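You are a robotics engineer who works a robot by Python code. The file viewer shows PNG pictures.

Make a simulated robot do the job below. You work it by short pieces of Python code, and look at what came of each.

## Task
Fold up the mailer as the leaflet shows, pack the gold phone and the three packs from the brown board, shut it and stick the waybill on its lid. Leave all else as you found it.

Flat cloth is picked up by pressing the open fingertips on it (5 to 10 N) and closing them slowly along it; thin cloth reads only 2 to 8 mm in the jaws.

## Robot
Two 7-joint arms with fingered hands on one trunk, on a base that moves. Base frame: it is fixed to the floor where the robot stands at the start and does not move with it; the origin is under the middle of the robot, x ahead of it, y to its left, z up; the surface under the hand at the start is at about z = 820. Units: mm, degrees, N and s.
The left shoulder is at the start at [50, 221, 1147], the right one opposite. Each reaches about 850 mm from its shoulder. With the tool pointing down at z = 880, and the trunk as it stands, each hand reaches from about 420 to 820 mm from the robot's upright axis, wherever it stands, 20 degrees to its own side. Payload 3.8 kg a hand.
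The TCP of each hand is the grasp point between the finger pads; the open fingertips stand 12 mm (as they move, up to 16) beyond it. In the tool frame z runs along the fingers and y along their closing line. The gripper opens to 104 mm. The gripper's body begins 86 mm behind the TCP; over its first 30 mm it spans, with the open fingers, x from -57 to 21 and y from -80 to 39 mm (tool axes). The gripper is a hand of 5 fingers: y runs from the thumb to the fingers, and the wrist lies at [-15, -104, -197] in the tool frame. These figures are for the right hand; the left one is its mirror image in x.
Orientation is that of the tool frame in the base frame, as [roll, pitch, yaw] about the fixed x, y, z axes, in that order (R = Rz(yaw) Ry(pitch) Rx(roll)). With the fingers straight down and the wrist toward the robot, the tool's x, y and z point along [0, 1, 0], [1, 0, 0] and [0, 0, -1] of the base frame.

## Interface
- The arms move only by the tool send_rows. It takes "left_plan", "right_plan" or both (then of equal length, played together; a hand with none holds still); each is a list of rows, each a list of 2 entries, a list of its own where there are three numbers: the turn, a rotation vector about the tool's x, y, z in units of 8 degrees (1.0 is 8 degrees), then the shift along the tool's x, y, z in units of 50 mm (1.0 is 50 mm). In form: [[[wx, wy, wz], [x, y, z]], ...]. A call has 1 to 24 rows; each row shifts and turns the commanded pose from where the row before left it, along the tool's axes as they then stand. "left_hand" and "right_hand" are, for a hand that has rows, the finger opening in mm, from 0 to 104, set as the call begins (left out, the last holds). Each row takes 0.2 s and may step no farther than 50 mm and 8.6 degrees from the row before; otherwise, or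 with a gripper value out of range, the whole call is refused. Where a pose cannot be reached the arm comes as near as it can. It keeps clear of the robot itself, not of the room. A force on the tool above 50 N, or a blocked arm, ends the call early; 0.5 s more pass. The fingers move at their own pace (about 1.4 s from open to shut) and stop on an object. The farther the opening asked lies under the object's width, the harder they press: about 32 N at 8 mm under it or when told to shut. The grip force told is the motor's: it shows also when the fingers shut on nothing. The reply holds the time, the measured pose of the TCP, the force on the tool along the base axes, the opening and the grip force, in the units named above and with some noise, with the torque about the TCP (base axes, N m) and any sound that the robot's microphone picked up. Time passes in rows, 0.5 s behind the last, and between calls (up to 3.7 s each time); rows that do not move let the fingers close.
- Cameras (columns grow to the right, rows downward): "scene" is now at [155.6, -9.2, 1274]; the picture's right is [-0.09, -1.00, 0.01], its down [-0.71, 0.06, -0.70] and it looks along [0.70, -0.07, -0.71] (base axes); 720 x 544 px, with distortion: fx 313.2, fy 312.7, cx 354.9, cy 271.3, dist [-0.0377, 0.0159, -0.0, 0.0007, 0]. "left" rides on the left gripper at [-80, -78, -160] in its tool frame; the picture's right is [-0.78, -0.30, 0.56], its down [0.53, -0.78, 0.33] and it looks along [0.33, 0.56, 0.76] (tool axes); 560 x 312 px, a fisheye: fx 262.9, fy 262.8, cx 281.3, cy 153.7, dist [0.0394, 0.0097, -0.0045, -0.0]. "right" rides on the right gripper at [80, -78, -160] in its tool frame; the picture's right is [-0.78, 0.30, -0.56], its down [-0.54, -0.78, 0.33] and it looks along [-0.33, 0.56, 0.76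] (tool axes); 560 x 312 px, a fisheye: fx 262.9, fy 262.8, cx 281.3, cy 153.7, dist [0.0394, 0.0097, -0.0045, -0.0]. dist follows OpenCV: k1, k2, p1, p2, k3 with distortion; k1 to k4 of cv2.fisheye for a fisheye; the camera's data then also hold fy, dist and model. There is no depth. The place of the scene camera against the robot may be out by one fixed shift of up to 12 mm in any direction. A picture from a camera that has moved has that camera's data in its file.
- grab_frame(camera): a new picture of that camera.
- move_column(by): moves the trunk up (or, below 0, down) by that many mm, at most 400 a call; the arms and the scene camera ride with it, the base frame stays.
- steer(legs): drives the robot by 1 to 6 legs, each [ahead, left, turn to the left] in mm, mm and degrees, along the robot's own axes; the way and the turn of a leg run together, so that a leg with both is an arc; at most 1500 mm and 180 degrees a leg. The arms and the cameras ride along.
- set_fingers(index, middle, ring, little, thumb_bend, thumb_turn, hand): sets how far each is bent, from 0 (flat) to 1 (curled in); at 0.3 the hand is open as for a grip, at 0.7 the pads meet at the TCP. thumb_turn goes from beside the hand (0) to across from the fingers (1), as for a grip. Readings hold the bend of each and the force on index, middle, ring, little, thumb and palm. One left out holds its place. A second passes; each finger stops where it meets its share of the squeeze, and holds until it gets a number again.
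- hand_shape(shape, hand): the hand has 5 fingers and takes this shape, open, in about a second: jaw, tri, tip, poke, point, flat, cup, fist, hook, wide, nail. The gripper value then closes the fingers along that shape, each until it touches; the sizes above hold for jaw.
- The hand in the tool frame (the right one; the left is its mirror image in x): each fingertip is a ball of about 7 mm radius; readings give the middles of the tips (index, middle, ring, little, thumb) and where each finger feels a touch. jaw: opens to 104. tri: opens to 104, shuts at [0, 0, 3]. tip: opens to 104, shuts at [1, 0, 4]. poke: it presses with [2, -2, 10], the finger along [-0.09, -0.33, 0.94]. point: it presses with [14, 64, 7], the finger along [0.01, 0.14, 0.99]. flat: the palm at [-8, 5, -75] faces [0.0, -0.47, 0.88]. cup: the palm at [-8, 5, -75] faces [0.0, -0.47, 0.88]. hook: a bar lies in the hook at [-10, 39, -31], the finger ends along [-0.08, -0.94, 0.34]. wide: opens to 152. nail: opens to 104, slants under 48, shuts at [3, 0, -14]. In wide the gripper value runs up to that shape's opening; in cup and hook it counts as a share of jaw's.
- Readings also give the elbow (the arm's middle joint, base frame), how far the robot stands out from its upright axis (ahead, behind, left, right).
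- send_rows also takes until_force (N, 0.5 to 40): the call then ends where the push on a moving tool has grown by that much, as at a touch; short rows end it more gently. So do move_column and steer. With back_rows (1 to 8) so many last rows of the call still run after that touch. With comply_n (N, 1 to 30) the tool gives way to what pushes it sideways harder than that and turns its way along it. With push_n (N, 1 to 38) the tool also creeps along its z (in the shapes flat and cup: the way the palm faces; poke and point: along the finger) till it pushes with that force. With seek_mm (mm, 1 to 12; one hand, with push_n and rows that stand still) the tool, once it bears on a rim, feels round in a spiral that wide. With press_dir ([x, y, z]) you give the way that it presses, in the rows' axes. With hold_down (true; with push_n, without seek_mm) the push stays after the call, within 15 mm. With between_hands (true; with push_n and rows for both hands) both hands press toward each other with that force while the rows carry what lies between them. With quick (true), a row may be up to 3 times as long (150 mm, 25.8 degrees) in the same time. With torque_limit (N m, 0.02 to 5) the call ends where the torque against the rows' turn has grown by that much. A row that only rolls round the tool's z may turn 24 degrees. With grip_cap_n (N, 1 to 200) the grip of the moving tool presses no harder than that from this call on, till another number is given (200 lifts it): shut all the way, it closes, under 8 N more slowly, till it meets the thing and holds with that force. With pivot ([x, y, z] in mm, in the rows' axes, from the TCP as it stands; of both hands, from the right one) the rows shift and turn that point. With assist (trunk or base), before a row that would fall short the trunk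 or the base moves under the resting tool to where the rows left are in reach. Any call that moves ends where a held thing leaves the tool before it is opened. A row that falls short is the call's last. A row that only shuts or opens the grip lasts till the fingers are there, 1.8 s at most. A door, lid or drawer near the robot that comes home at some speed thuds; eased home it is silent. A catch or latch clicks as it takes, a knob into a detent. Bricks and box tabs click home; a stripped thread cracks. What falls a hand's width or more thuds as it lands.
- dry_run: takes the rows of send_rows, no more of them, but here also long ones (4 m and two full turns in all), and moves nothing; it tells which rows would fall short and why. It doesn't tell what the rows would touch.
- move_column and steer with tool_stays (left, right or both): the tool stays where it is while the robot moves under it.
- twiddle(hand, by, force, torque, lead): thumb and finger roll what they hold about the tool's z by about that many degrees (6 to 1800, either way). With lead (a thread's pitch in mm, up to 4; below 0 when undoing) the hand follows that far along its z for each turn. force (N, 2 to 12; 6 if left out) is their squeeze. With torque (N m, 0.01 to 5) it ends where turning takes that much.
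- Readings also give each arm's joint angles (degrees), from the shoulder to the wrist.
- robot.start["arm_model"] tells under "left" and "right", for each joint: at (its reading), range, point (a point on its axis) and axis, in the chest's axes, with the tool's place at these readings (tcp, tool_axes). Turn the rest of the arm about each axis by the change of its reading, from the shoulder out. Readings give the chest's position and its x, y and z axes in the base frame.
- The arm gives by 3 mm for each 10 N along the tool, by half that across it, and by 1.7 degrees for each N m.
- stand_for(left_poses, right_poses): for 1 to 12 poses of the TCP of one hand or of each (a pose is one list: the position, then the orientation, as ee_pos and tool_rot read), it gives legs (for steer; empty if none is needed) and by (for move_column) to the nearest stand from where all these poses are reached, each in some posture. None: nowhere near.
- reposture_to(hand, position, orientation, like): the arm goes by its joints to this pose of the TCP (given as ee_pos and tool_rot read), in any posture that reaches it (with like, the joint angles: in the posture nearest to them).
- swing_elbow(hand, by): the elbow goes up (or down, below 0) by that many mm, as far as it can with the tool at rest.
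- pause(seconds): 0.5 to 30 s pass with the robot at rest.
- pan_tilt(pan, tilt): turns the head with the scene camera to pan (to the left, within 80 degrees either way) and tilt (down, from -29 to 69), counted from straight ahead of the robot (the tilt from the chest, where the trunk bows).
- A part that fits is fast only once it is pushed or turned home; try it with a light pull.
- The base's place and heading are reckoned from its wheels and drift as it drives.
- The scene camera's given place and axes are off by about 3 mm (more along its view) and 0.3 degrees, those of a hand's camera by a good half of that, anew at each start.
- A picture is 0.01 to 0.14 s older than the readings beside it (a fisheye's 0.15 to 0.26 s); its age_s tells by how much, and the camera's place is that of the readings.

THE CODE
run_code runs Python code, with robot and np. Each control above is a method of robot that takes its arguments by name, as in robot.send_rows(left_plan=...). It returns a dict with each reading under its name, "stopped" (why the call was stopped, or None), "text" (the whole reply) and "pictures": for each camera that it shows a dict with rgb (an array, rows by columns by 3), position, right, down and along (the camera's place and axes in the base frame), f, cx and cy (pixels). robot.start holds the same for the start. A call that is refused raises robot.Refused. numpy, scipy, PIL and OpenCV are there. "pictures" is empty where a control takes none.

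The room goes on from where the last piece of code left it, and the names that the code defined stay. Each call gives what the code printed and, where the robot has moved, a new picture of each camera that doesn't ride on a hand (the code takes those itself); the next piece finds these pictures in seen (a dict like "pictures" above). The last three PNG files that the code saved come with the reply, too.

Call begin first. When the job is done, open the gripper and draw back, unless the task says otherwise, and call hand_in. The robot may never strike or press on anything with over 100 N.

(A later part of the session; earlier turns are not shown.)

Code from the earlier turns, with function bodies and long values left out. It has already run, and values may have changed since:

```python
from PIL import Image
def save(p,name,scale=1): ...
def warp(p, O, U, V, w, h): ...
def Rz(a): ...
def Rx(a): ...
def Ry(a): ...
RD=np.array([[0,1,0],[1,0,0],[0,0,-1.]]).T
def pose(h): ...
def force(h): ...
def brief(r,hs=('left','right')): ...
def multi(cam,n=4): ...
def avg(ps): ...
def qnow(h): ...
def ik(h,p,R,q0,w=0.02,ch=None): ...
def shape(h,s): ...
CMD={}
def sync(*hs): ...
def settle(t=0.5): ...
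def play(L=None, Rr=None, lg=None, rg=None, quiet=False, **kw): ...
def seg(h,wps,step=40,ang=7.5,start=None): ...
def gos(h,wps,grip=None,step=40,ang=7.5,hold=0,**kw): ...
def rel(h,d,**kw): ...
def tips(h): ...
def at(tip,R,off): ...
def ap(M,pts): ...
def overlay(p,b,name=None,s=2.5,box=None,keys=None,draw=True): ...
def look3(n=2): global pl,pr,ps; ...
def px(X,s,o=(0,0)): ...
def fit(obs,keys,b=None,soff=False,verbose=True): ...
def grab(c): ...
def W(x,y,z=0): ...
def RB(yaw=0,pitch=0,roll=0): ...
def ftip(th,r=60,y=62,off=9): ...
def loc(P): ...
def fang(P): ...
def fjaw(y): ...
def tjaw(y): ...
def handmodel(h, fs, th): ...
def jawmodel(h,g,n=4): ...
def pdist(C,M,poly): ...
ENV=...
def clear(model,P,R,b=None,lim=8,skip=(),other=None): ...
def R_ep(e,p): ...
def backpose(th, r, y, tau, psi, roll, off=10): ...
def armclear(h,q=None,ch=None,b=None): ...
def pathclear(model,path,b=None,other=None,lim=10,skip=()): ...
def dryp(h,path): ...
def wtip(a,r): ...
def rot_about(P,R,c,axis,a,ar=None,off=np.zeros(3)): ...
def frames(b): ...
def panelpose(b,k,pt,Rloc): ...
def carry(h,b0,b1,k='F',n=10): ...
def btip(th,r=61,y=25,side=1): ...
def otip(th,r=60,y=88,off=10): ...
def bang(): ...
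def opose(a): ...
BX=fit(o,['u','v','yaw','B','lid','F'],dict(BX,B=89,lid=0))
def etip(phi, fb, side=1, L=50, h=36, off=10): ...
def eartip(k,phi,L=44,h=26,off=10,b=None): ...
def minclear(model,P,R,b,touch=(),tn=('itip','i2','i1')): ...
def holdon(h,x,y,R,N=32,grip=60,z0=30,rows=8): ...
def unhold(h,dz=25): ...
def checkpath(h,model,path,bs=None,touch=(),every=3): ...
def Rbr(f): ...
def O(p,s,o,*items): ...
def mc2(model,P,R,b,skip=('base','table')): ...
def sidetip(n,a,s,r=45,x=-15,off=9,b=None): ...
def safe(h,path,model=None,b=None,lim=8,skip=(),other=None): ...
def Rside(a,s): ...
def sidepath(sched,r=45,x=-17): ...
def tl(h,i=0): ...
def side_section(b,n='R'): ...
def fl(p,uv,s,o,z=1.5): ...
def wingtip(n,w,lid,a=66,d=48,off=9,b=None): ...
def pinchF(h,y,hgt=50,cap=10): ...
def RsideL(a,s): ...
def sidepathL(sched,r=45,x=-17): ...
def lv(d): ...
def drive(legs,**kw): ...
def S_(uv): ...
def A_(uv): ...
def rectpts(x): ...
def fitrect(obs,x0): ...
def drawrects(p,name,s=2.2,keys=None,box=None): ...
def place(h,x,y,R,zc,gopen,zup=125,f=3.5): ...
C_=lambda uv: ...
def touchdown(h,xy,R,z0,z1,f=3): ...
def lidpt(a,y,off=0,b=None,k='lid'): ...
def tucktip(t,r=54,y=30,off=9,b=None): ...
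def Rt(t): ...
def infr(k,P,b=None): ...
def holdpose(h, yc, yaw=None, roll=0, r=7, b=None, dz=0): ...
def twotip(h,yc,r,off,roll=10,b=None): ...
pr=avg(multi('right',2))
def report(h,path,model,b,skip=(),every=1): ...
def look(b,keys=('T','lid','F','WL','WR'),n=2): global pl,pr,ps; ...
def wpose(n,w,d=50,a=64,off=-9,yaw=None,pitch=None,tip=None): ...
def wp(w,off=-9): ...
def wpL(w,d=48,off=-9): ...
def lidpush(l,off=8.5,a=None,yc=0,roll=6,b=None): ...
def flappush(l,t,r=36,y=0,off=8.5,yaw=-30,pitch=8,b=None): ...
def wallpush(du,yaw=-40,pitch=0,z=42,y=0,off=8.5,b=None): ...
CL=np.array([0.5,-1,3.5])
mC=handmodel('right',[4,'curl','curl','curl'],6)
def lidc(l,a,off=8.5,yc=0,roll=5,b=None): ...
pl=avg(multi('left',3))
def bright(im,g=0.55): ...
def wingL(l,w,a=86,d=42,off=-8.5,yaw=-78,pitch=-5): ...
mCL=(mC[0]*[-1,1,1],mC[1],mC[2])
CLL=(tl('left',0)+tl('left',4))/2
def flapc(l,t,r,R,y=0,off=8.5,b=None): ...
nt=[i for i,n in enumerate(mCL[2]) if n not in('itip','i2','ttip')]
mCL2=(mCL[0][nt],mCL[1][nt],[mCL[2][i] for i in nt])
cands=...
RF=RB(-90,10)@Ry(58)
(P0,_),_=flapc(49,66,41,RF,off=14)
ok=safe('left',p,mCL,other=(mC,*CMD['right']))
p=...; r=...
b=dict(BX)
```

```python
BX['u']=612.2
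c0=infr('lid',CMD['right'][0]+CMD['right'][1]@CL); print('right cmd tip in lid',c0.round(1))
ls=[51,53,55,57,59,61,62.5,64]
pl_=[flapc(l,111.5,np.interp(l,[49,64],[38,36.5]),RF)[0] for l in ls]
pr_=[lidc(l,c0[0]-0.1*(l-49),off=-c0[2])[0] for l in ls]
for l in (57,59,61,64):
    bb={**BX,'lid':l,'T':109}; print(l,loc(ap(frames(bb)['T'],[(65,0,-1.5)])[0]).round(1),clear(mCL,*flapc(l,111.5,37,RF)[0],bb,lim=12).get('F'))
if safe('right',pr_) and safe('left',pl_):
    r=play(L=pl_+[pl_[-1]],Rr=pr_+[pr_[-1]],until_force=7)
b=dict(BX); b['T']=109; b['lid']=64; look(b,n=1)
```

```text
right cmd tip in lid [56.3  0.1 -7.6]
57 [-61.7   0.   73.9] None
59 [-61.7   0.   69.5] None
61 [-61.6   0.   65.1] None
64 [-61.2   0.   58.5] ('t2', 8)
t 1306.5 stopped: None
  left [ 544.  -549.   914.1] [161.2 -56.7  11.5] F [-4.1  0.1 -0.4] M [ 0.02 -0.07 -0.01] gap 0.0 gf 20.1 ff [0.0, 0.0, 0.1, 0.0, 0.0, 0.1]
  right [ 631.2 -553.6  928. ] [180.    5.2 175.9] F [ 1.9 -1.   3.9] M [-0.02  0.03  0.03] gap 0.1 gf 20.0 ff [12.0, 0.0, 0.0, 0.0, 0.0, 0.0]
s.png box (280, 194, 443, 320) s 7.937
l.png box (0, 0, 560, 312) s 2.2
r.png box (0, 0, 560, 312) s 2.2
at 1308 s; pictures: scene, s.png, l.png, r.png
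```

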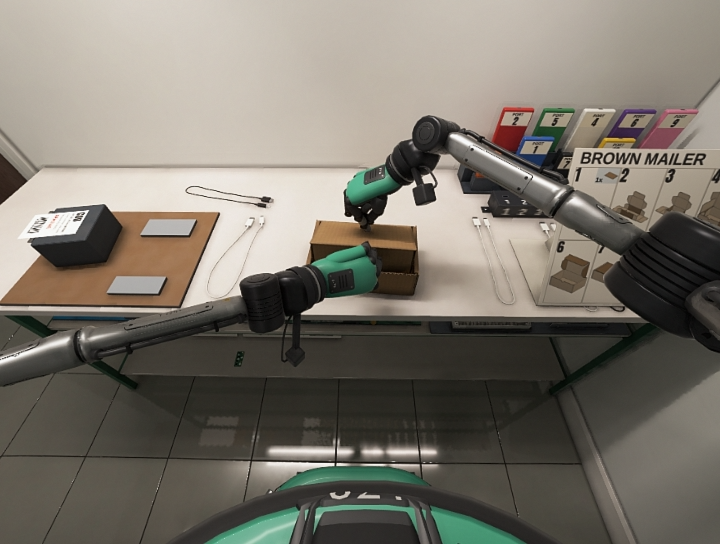

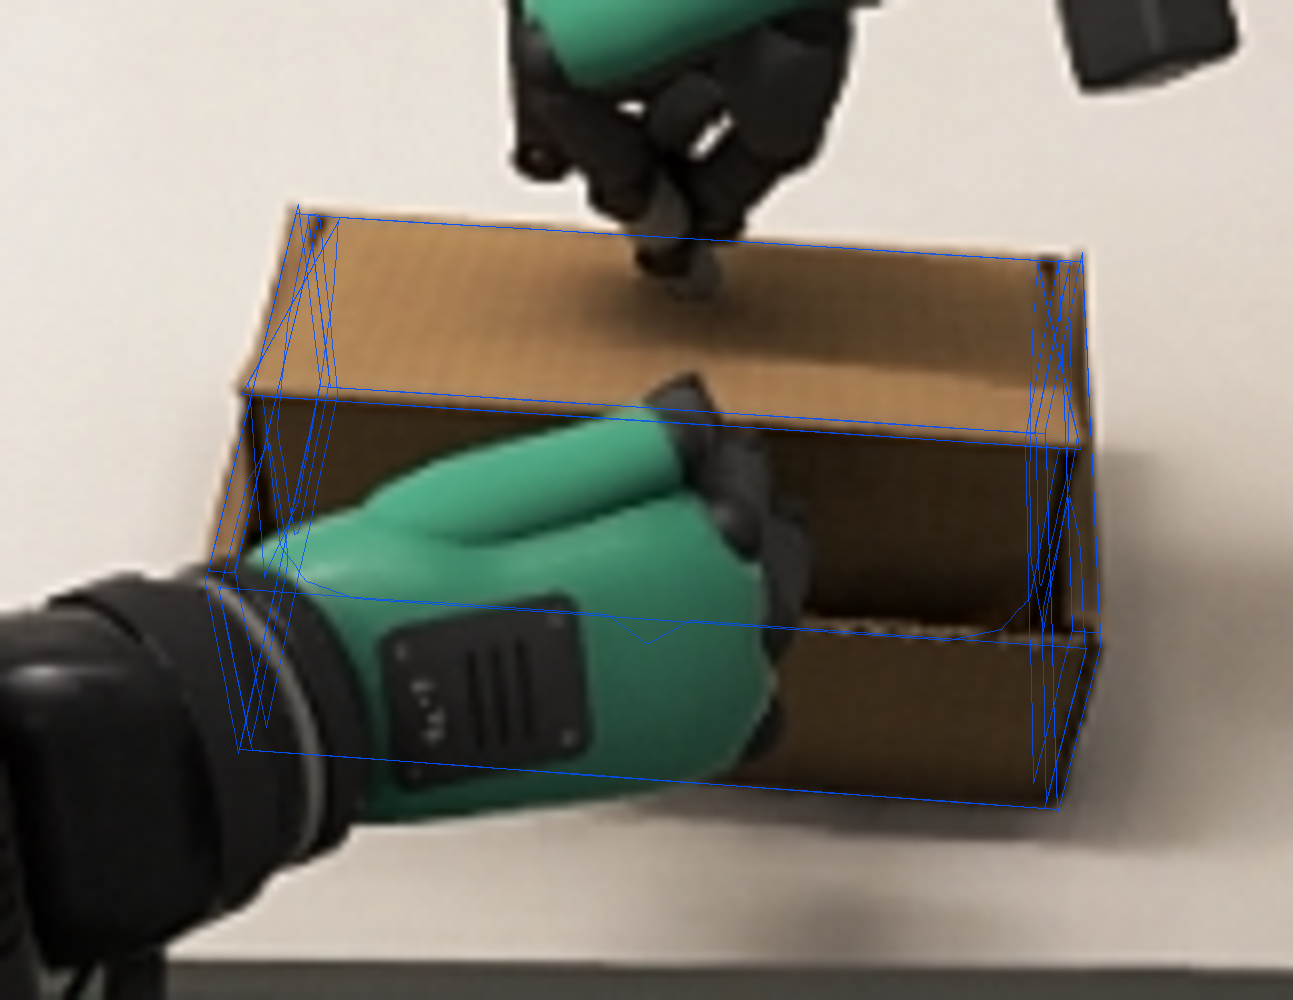

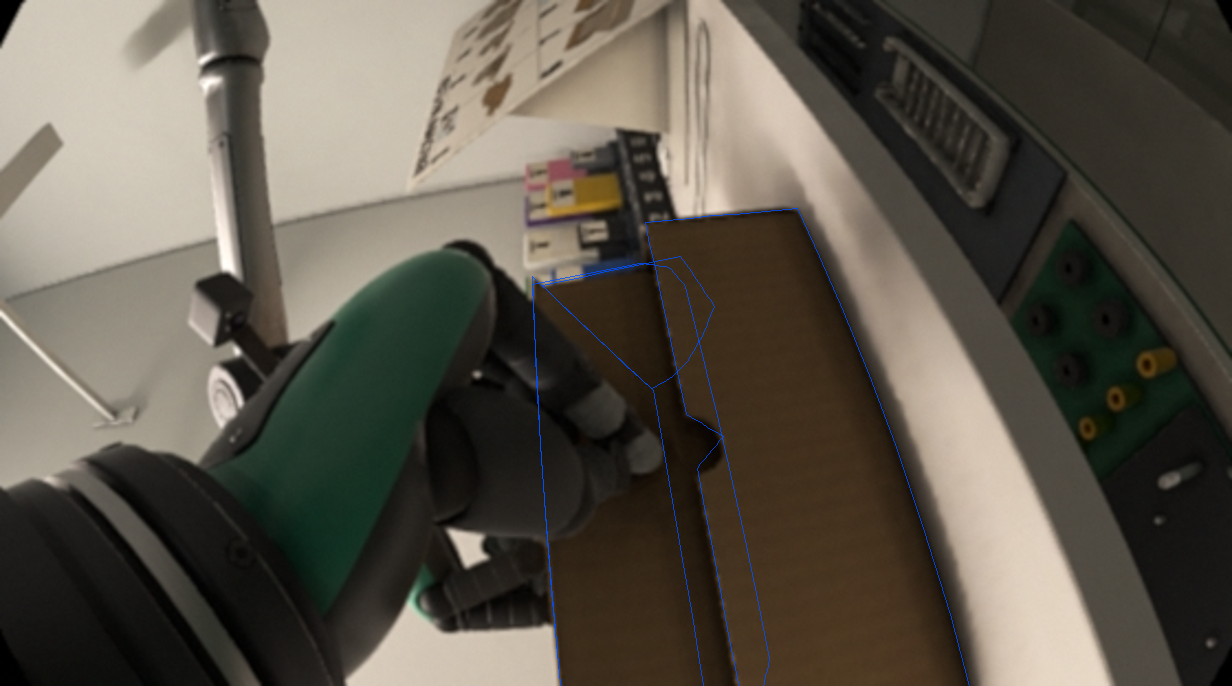

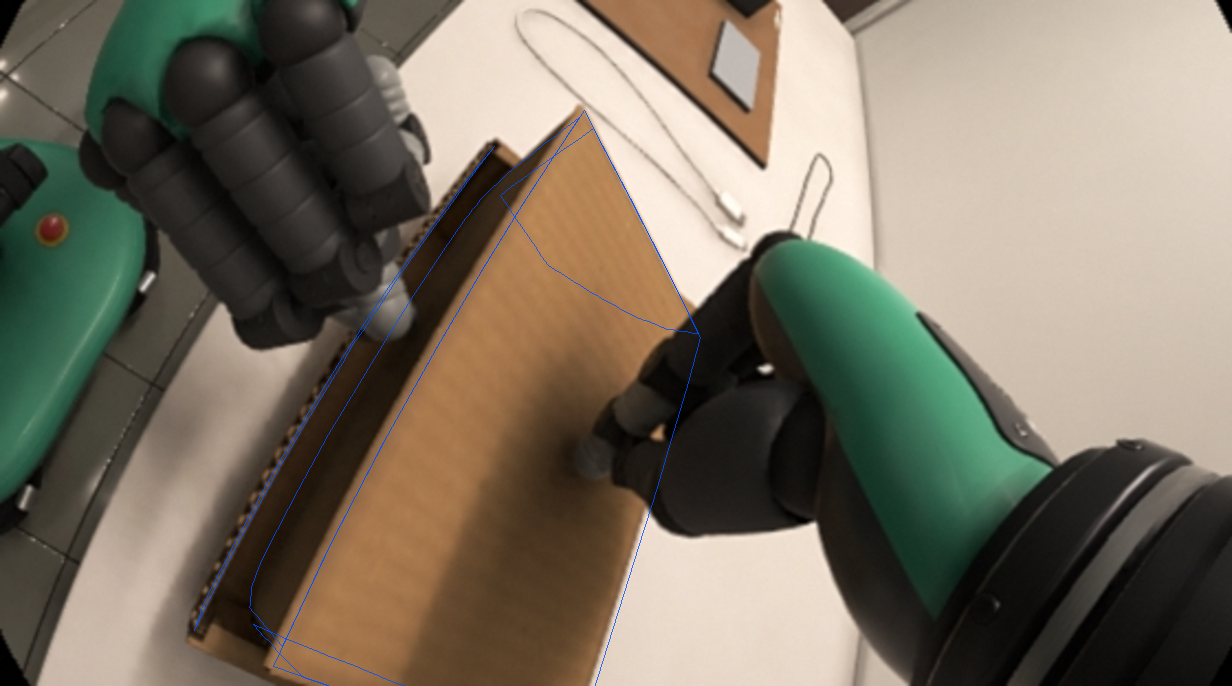

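```python
P,R=CMD['left']
r=gos('left',[(P+[-8,0,3],R)],step=3,quiet=True)
r=gos('left',[(P+[-35,5,25],R)],step=12,quiet=True)
pr_=[lidc(l,c0[0]-0.1*(l-49),off=-c0[2])[0] for l in np.arange(66,80.1,2)]
if safe('right',pr_): r=play(Rr=pr_+[pr_[-1]],until_force=14)
b=dict(BX); b['T']=98; b['lid']=79; look(b,n=1)
```

```text
t 1315.3 stopped: None
  right [ 624.5 -554.2  911.3] [-180.     5.   175.9] F [-0.2 -0.7  3. ] M [0.03 0.   0.  ] gap 0.1 gf 20.3 ff [0.0, 0.1, 0.0, 0.1, 0.0, 0.0]
s.png box (280, 194, 443, 321) s 7.874
l.png box (0, 0, 560, 312) s 2.2
r.png box (0, 0, 560, 312) s 2.2
at 1317 s; pictures: scene, s.png, l.png, r.png
```

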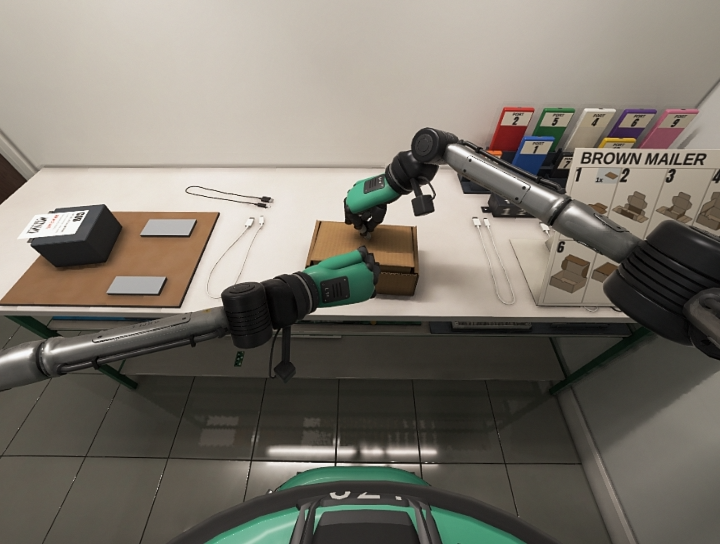

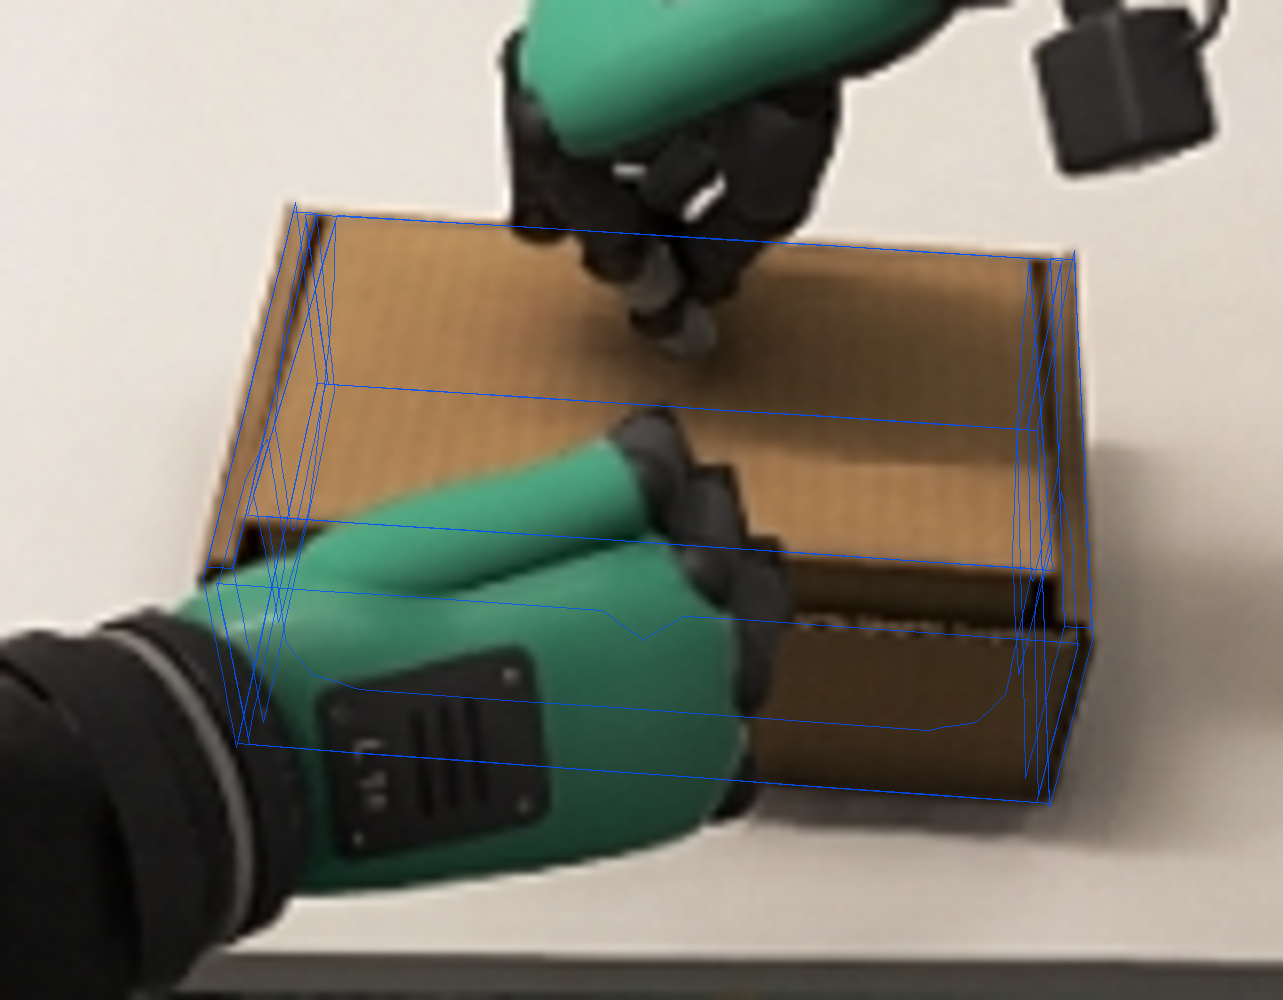

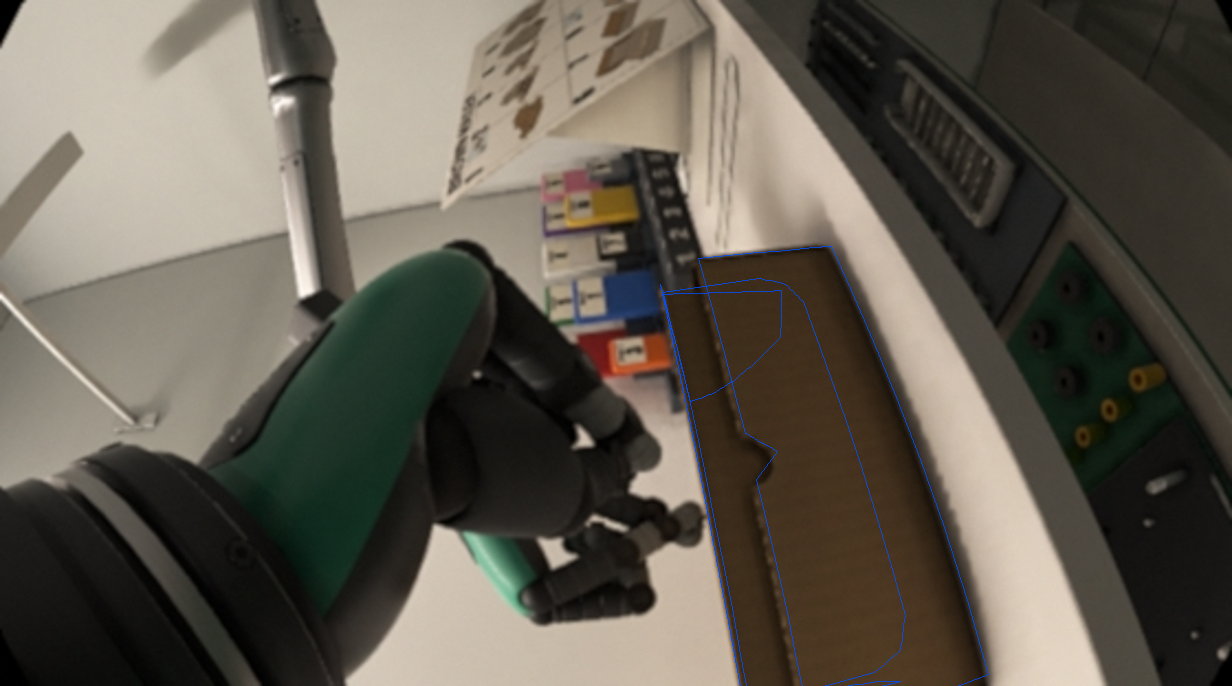

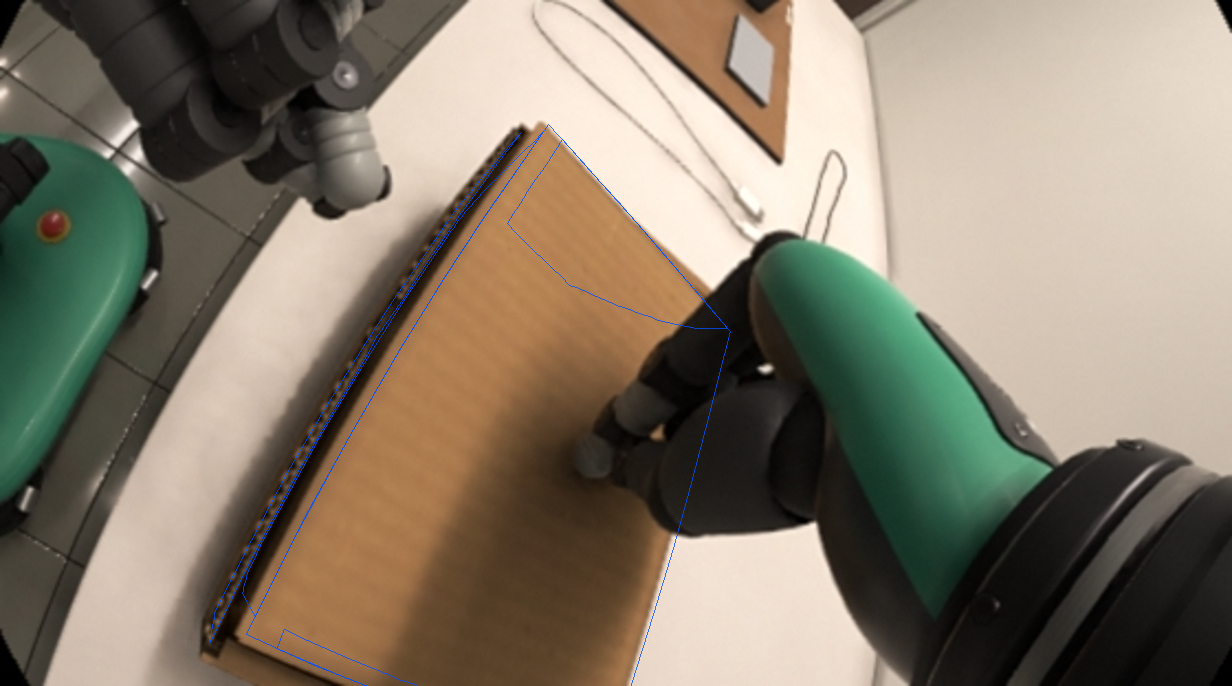

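```python
pr_=[lidc(l,c0[0]-0.1*(l-49),off=-c0[2])[0] for l in np.arange(82,97.1,1.5)]
if safe('right',pr_): r=play(Rr=pr_,until_force=7)
print(loc(tips('right')[[0,4]]).round(1))
P,R=CMD['left']
p=seg('left',[(P+[-15,130,0],R)],step=30)
if safe('left',p,mCL,b={**BX,'lid':88,'T':90}): play(L=p,quiet=True)
b=dict(BX); b['T']=90; b['lid']=88; look(b,n=2)
```

```text
t 1322.1 stopped: stopped in row 11 (right hand): the force on the tool changed by as much as was asked; the commanded pose now lies on the row's line, as far along as the tool got
  right [ 624.2 -554.   901.8] [180.    5.1 175.8] F [-1.5 -0.1  2.3] M [ 0.01  0.03 -0.06] gap 0.1 gf 20.4 ff [0.0, 0.0, 0.1, 0.1, 0.0, 0.0]
  > stopped in row 11 (right hand): the force on the tool changed by as much as was asked; the commanded pose now lies on the row's line, as far along as the tool got
[[ 9.7 -5.5 78. ]
 [18.8  2.5 80.5]]
s.png box (280, 194, 443, 321) s 7.874
l.png box (0, 0, 560, 312) s 2.2
r.png box (0, 0, 560, 312) s 2.2
at 1327 s; pictures: scene, s.png, l.png, r.png
```

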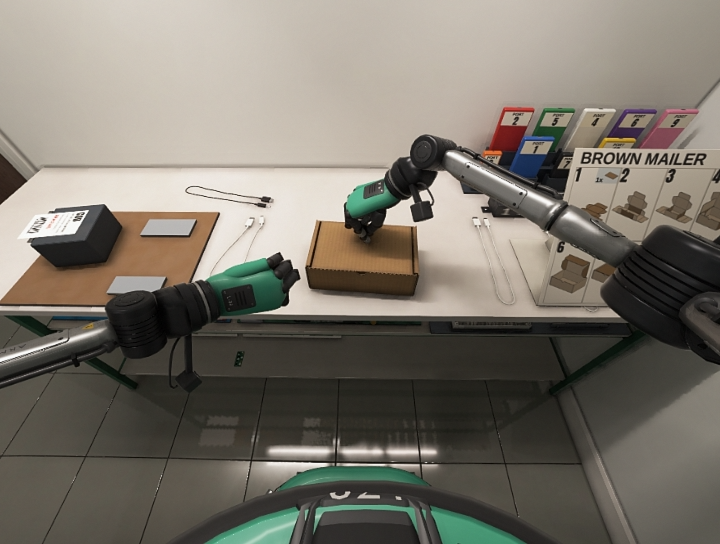

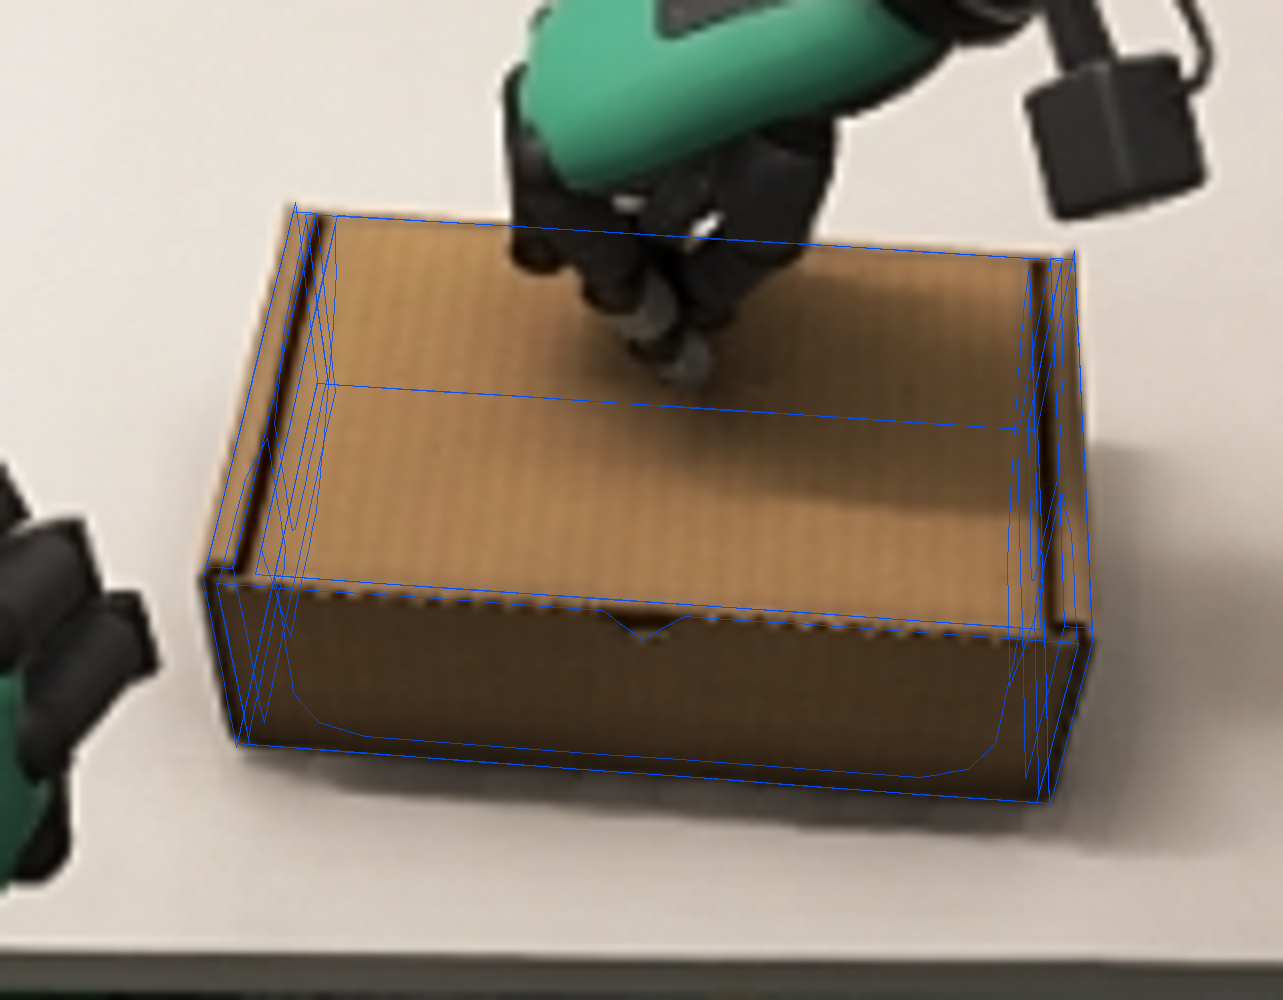

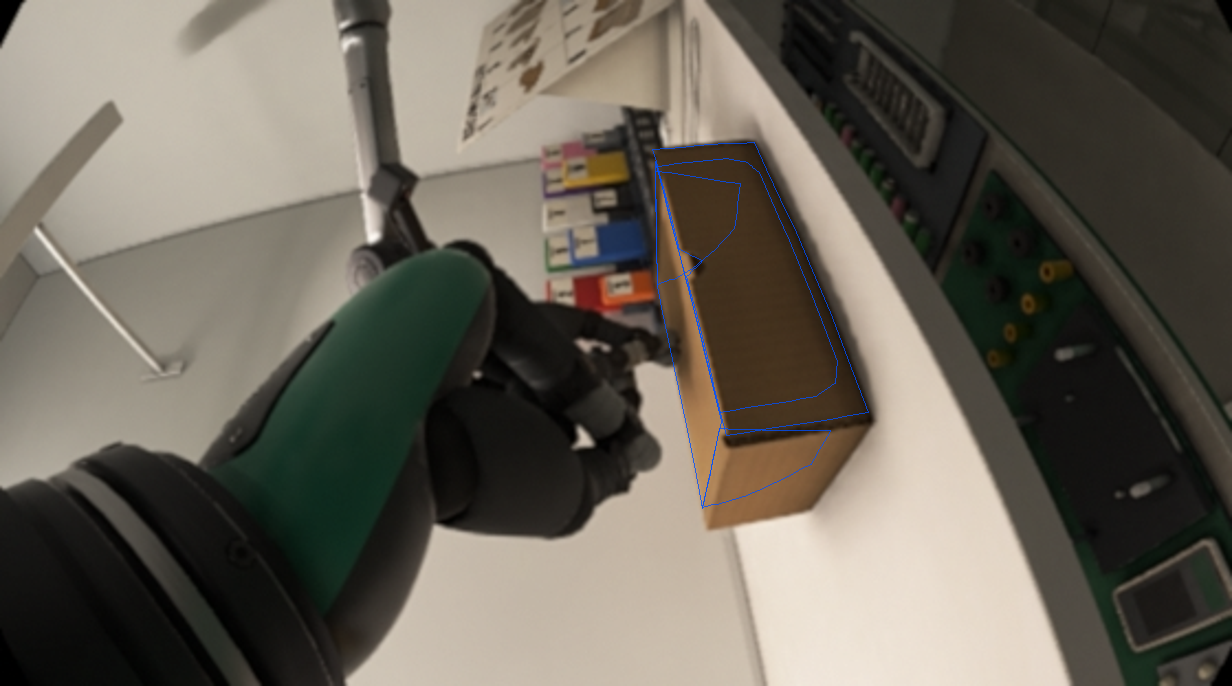

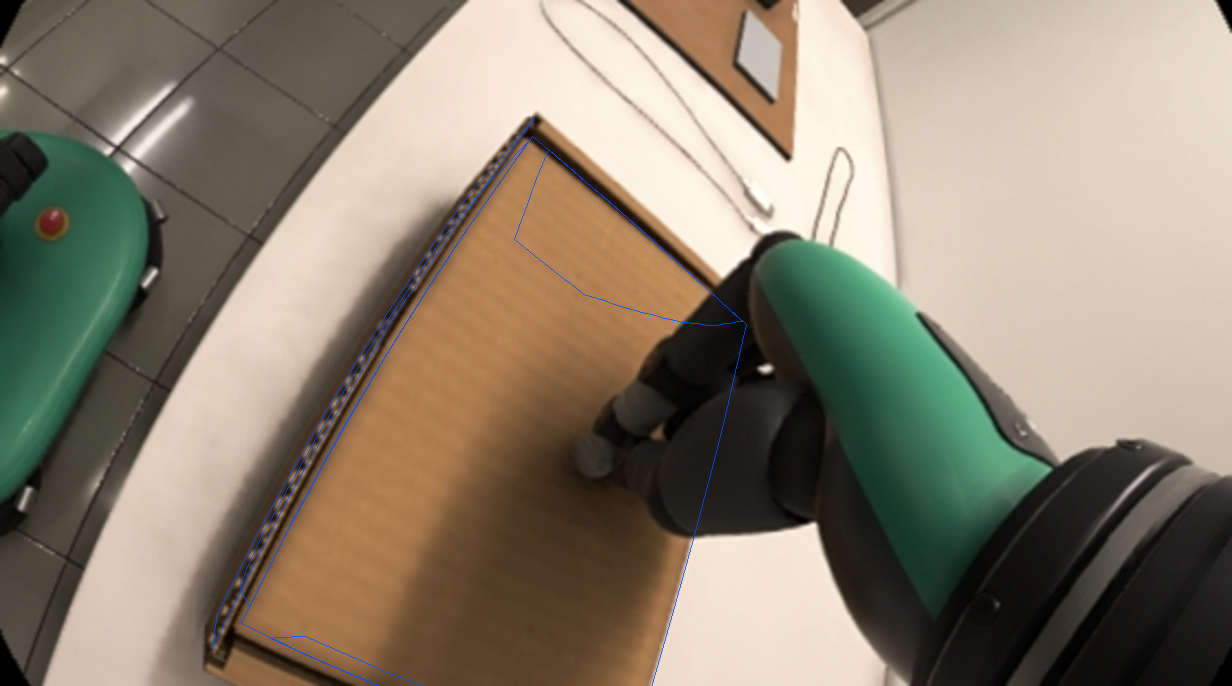

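```python
sync('right'); pdR=(CMD['right'][1].T@np.array([0,0,-1.0])).round(3).tolist()
r=play(Rr=[CMD['right']]*8,push_n=8,hold_down=True,press_dir=pdR)
r=settle(30); print(force('right').round(1),loc(tips('right')[[0,4]]).round(1))
sync('right'); rel('right',[0,0,12],step=2,quiet=True); settle(0.5); sync('right'); rel('right',[0,-20,70],step=25,quiet=True)
settle(3)
b=dict(BX); b['T']=90; b['lid']=88; look(b,n=3)
overlay(pl,b,'l.png',6,(280,50,420,260),draw=False)
```

```text
t 1331.5 stopped: None
  right [ 625.4 -554.4  899.6] [180.    5.3 175.8] F [-0.8 -3.9  8.4] M [-0.01 -0.04 -0.03] gap 0.1 gf 20.1 ff [0.0, 0.0, 0.1, 0.0, 0.0, 0.0]
[-0.8 -3.9  8.1] [[  7.8 -11.9  78.5]
 [ 19.2   6.1  79.8]]
s.png box (280, 194, 443, 321) s 7.874
l.png box (0, 0, 560, 312) s 2.2
r.png box (0, 0, 560, 312) s 2.2
l.png box (280, 50, 420, 260) s 6
at 1374 s; pictures: scene, s.png, r.png, l.png
```

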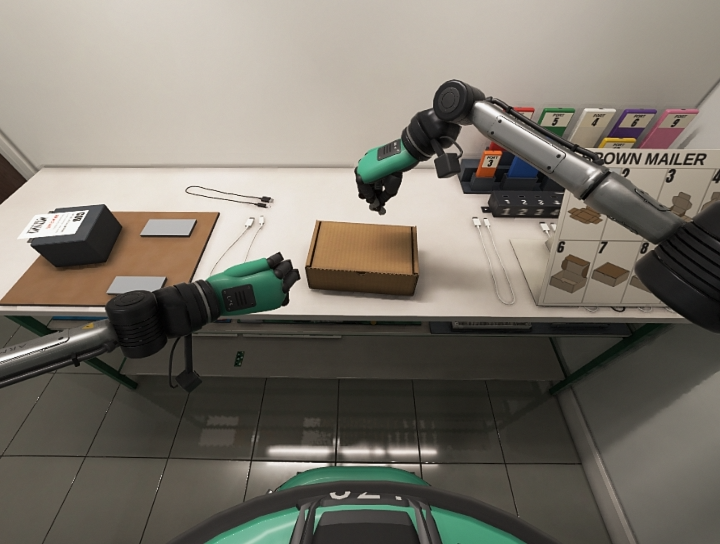

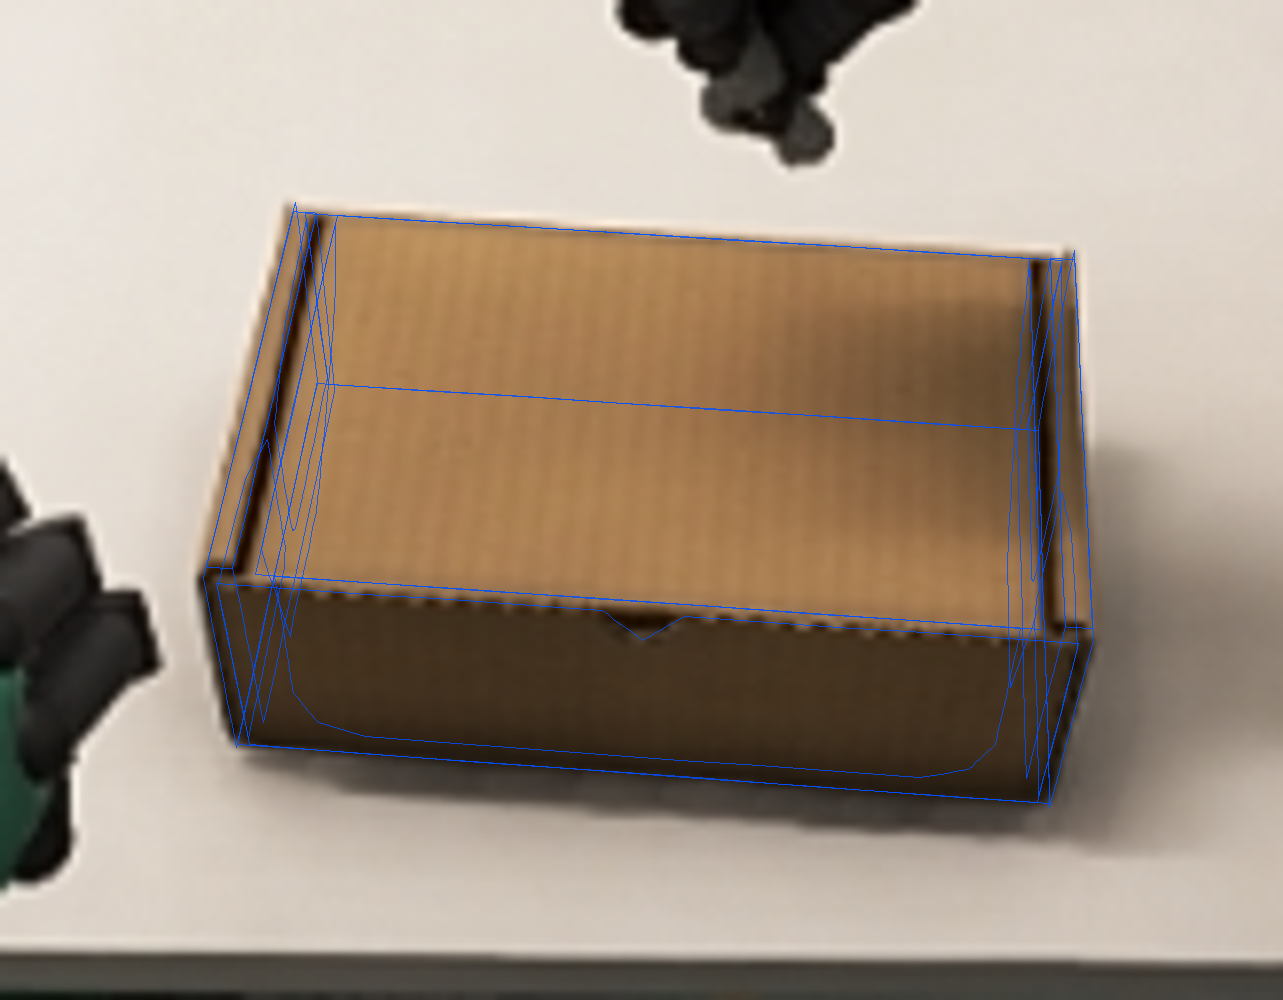

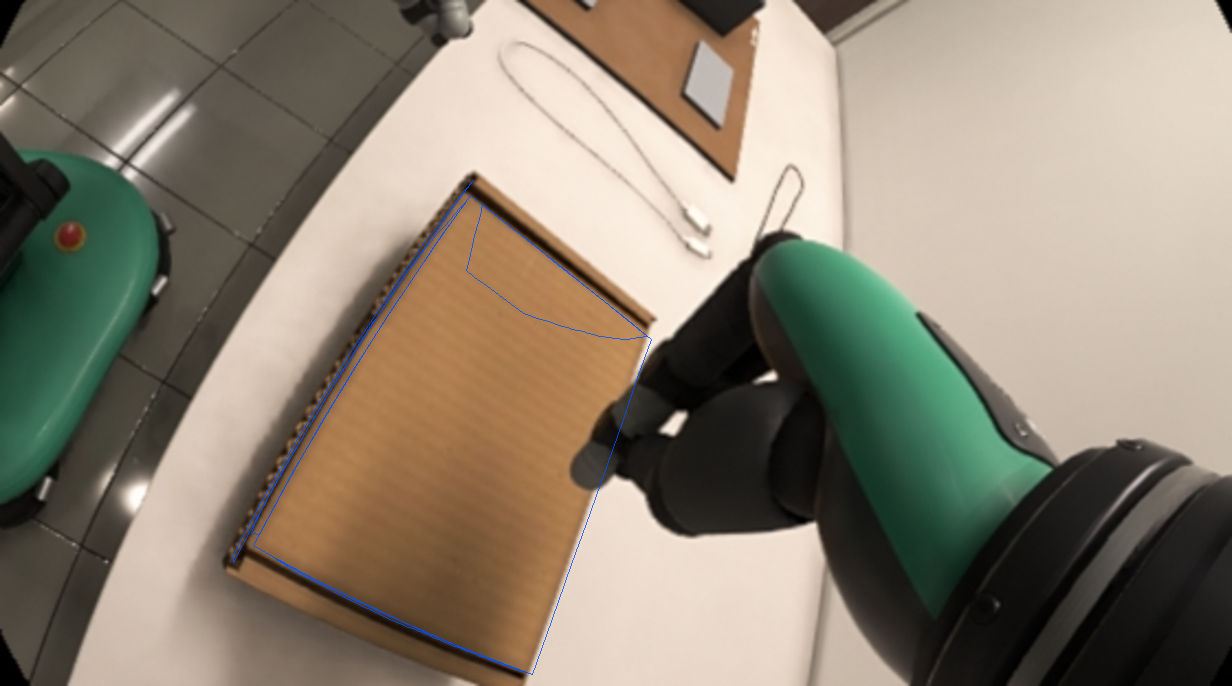

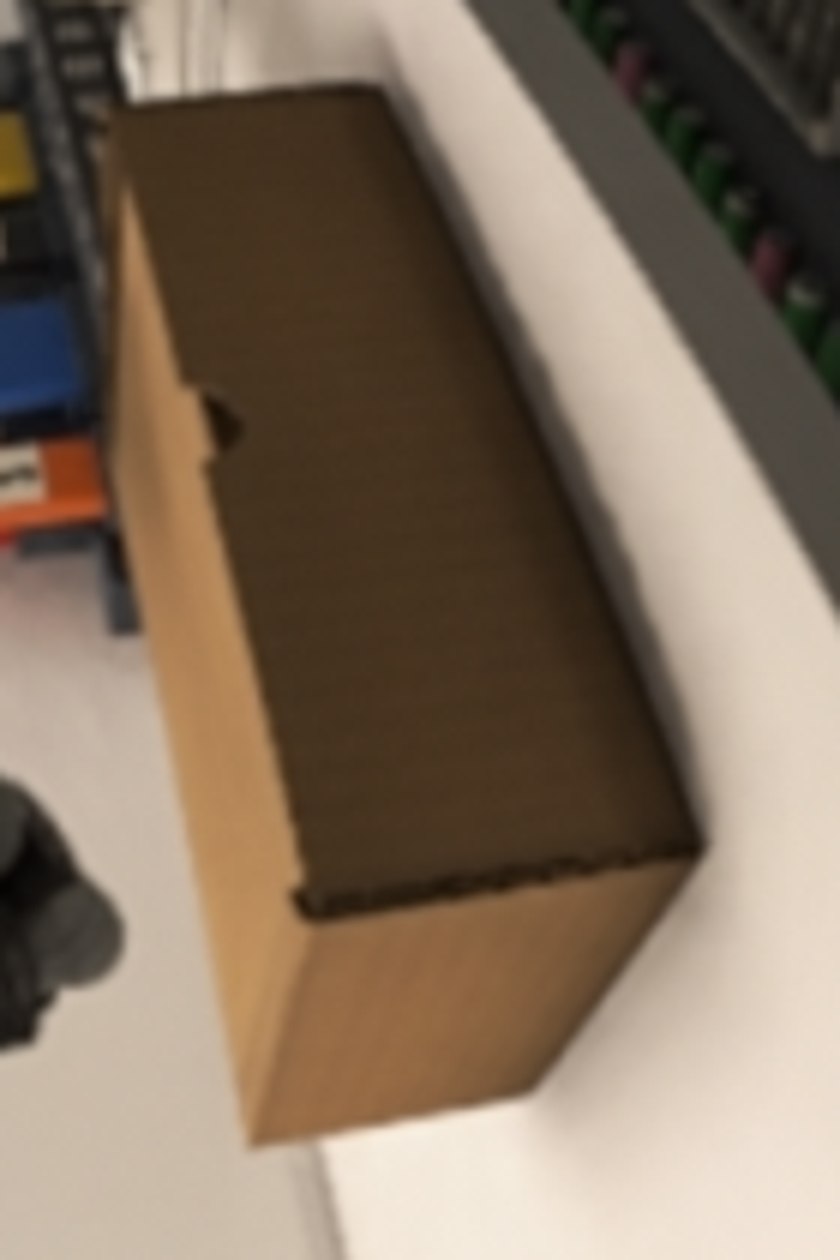

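```python
BX.update(T=90,lid=88.5,B=92)
import glob
print(sorted(glob.glob('*.png')))
r=play(Rr=[CMD['right']]*3,rg=60,grip_cap_n=200,quiet=True)
M,poly=ENV['leaflet']; print(M.round(2))
print(pose('right'), np.array(pr['position']))
```

```text
['a.png', 'b.png', 'c.png', 'l.png', 'l0.png', 'l2.png', 'm.png', 'o.png', 'r.png', 'r2.png', 's.png']
[[  -0.02    0.49   -0.87  515.  ]
 [  -1.      0.      0.02 -907.  ]
 [   0.      0.87    0.49  822.  ]
 [   0.      0.      0.      1.  ]]
(array([ 624.  , -572.54,  976.4 ]), array([[-0.99,  0.07,  0.09],
       [ 0.07,  1.  , -0.01],
       [-0.09, -0.  , -1.  ]])) [ 523.98 -643.28 1125.02]
at 1378 s; pictures: scene
```

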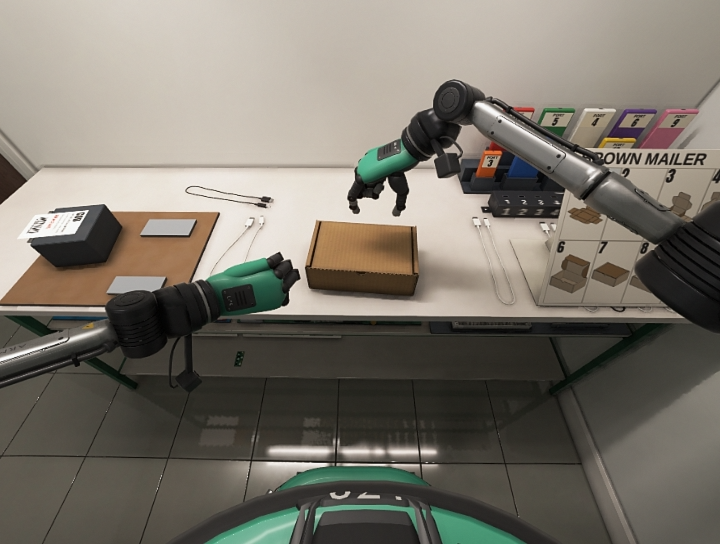

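```python
Q=ap(M,[(225,85,0)])[0]; n_=M[:3,2]; print(Q)
mF=handmodel('right',['curl']*4,6)
best=None
for yaw,pitch in((0,10),(-10,10),(0,20),(-15,20),(10,15)):
    R=Rz(yaw)@Ry(-pitch)@RD
    C=Q+n_*225+[0,20,15]; P=C-R@np.array([80,-78,-160])
    q,e,m=ik('right',P,R,qnow('right')); print(yaw,pitch,P.round(0),round(e),round(m),clear(mF,P,R,None,lim=80),armclear('right',q))
```

```text
[  550.99 -1131.93   896.11]
0 10 [  459. -1187.   877.] 0 14 {'leaflet': ('m0', 58), 'table': ('ttip', 55)} {'leaflet': 225, 'table': 236, 'elbow': [77.0, -1059.0, 1220.0]}
-10 10 [  444. -1204.   877.] 0 25 {'leaflet': ('i0', 70), 'table': ('ttip', 65)} {'leaflet': 239, 'table': 245, 'elbow': [59.0, -1057.0, 1221.0]}
0 20 [  483. -1187.   898.] 0 59 {'leaflet': ('ttip', 53), 'table': ('ttip', 65)} {'leaflet': 226, 'table': 234, 'elbow': [82.0, -973.0, 1029.0]}
-15 20 [  458. -1217.   898.] 0 49 {'leaflet': ('ttip', 74), 'table': ('ttip', 73)} {'leaflet': 247, 'table': 248, 'elbow': [43.0, -976.0, 1038.0]}
10 15 [  484. -1166.   887.] 0 52 {'leaflet': ('l0', 41), 'table': ('ttip', 55)} {'leaflet': 211, 'table': 225, 'elbow': [93.0, -986.0, 1042.0]}
at 1378 s; pictures: none, as the robot has not moved
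```

```python
shape('right','fist')
Rv=Rz(-6)@Ry(-20)@RD; Pv=Q+n_*225+[0,20,15]-Rv@np.array([80,-78,-160])
p1=seg('right',[((520,-620,1000),RB(45,10)),((420,-820,940),Rz(0)@Ry(-20)@RD)],step=40)
report('right',p1,mF,BX)
if safe('right',p1,mF,lim=25):
    play(Rr=p1,quiet=True)
    p2=seg('right',[((410,-1190,905),Rv),(Pv,Rv)],step=40); report('right',p2,mF,BX)
    if safe('right',p2,mF,lim=35):
        r=play(Rr=p2+[p2[-1]]*2)
        pr=avg(multi('right',6)); save(pr,'r.png',2.2)
        s=0.25; Image.fromarray(warp(pr,ap(M,[(110,170,0)])[0],M[:3,0]*s,-M[:3,1]*s,1200,700)).save('o.png')
```

```text
right fist [0.99, 0.97, 0.96, 0.96, 0.87, 0.64] [[5.8, -5.1, -57.9], [-8.8, -8.4, -52.1], [-24.9, -10.3, -56.8], [-37.9, -10.1, -60.0], [21.0, 19.9, -20.4]] None
arm-leaflet (194, 0) joint margin 0 hand {}
DRY right hand would fall short: row 11, 12, 13 (row 11: joint 4 at its end (1 is at the shoulder); short by 15.0 mm and 3.0 degrees; the last pose is in reach with the trunk moved by 50.0 mm; with assist the robot looks for a place from which the rows are in reach)
at 1384 s; pictures: scene
```

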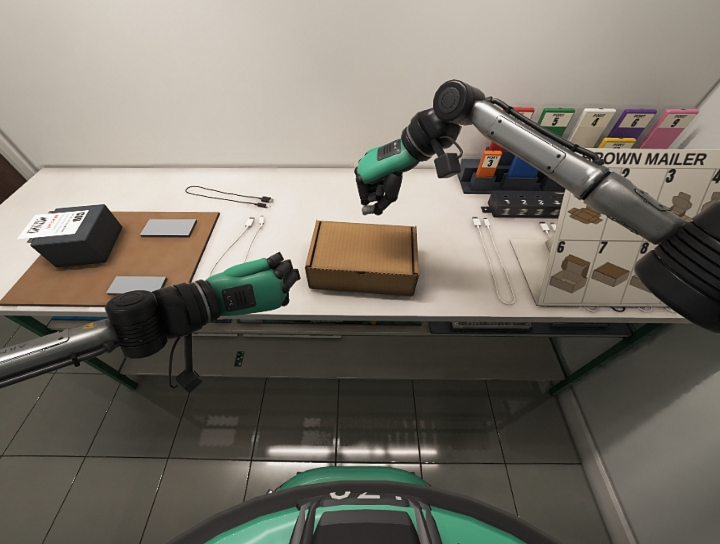

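```python
p1=seg('right',[((560,-680,975),RB(50,5)),((490,-800,905),Rz(10)@Ry(-12)@RD)],step=40)
report('right',p1,mF,BX)
if safe('right',p1,mF,lim=25):
    play(Rr=p1,quiet=True)
    p2=seg('right',[((468,-900,890),Rz(0)@Ry(-15)@RD),(Pv,Rv)],step=40); report('right',p2,mF,BX)
    if safe('right',p2,mF,lim=35):
        r=play(Rr=p2+[p2[-1]]*2)
        pr=avg(multi('right',6)); save(pr,'r.png',2.2)
        s=0.25; Image.fromarray(warp(pr,ap(M,[(110,170,0)])[0],M[:3,0]*s,-M[:3,1]*s,1200,700)).save('o.png')
```

```text
arm-leaflet (175, 3) joint margin 13 hand {}
arm-leaflet (227, 0) joint margin 13 hand {}
t 1393.7 stopped: None
  right [  472.4 -1201.1   896.2] [160.4   0.   84. ] F [ 0.4 -0.2 -0.6] M [ 0.03 -0.02 -0.02] gap 0.3 gf 0.0 ff [0.0, 0.0, 0.0, 0.0, 0.0, 0.1]
at 1397 s; pictures: scene, r.png, o.png
```

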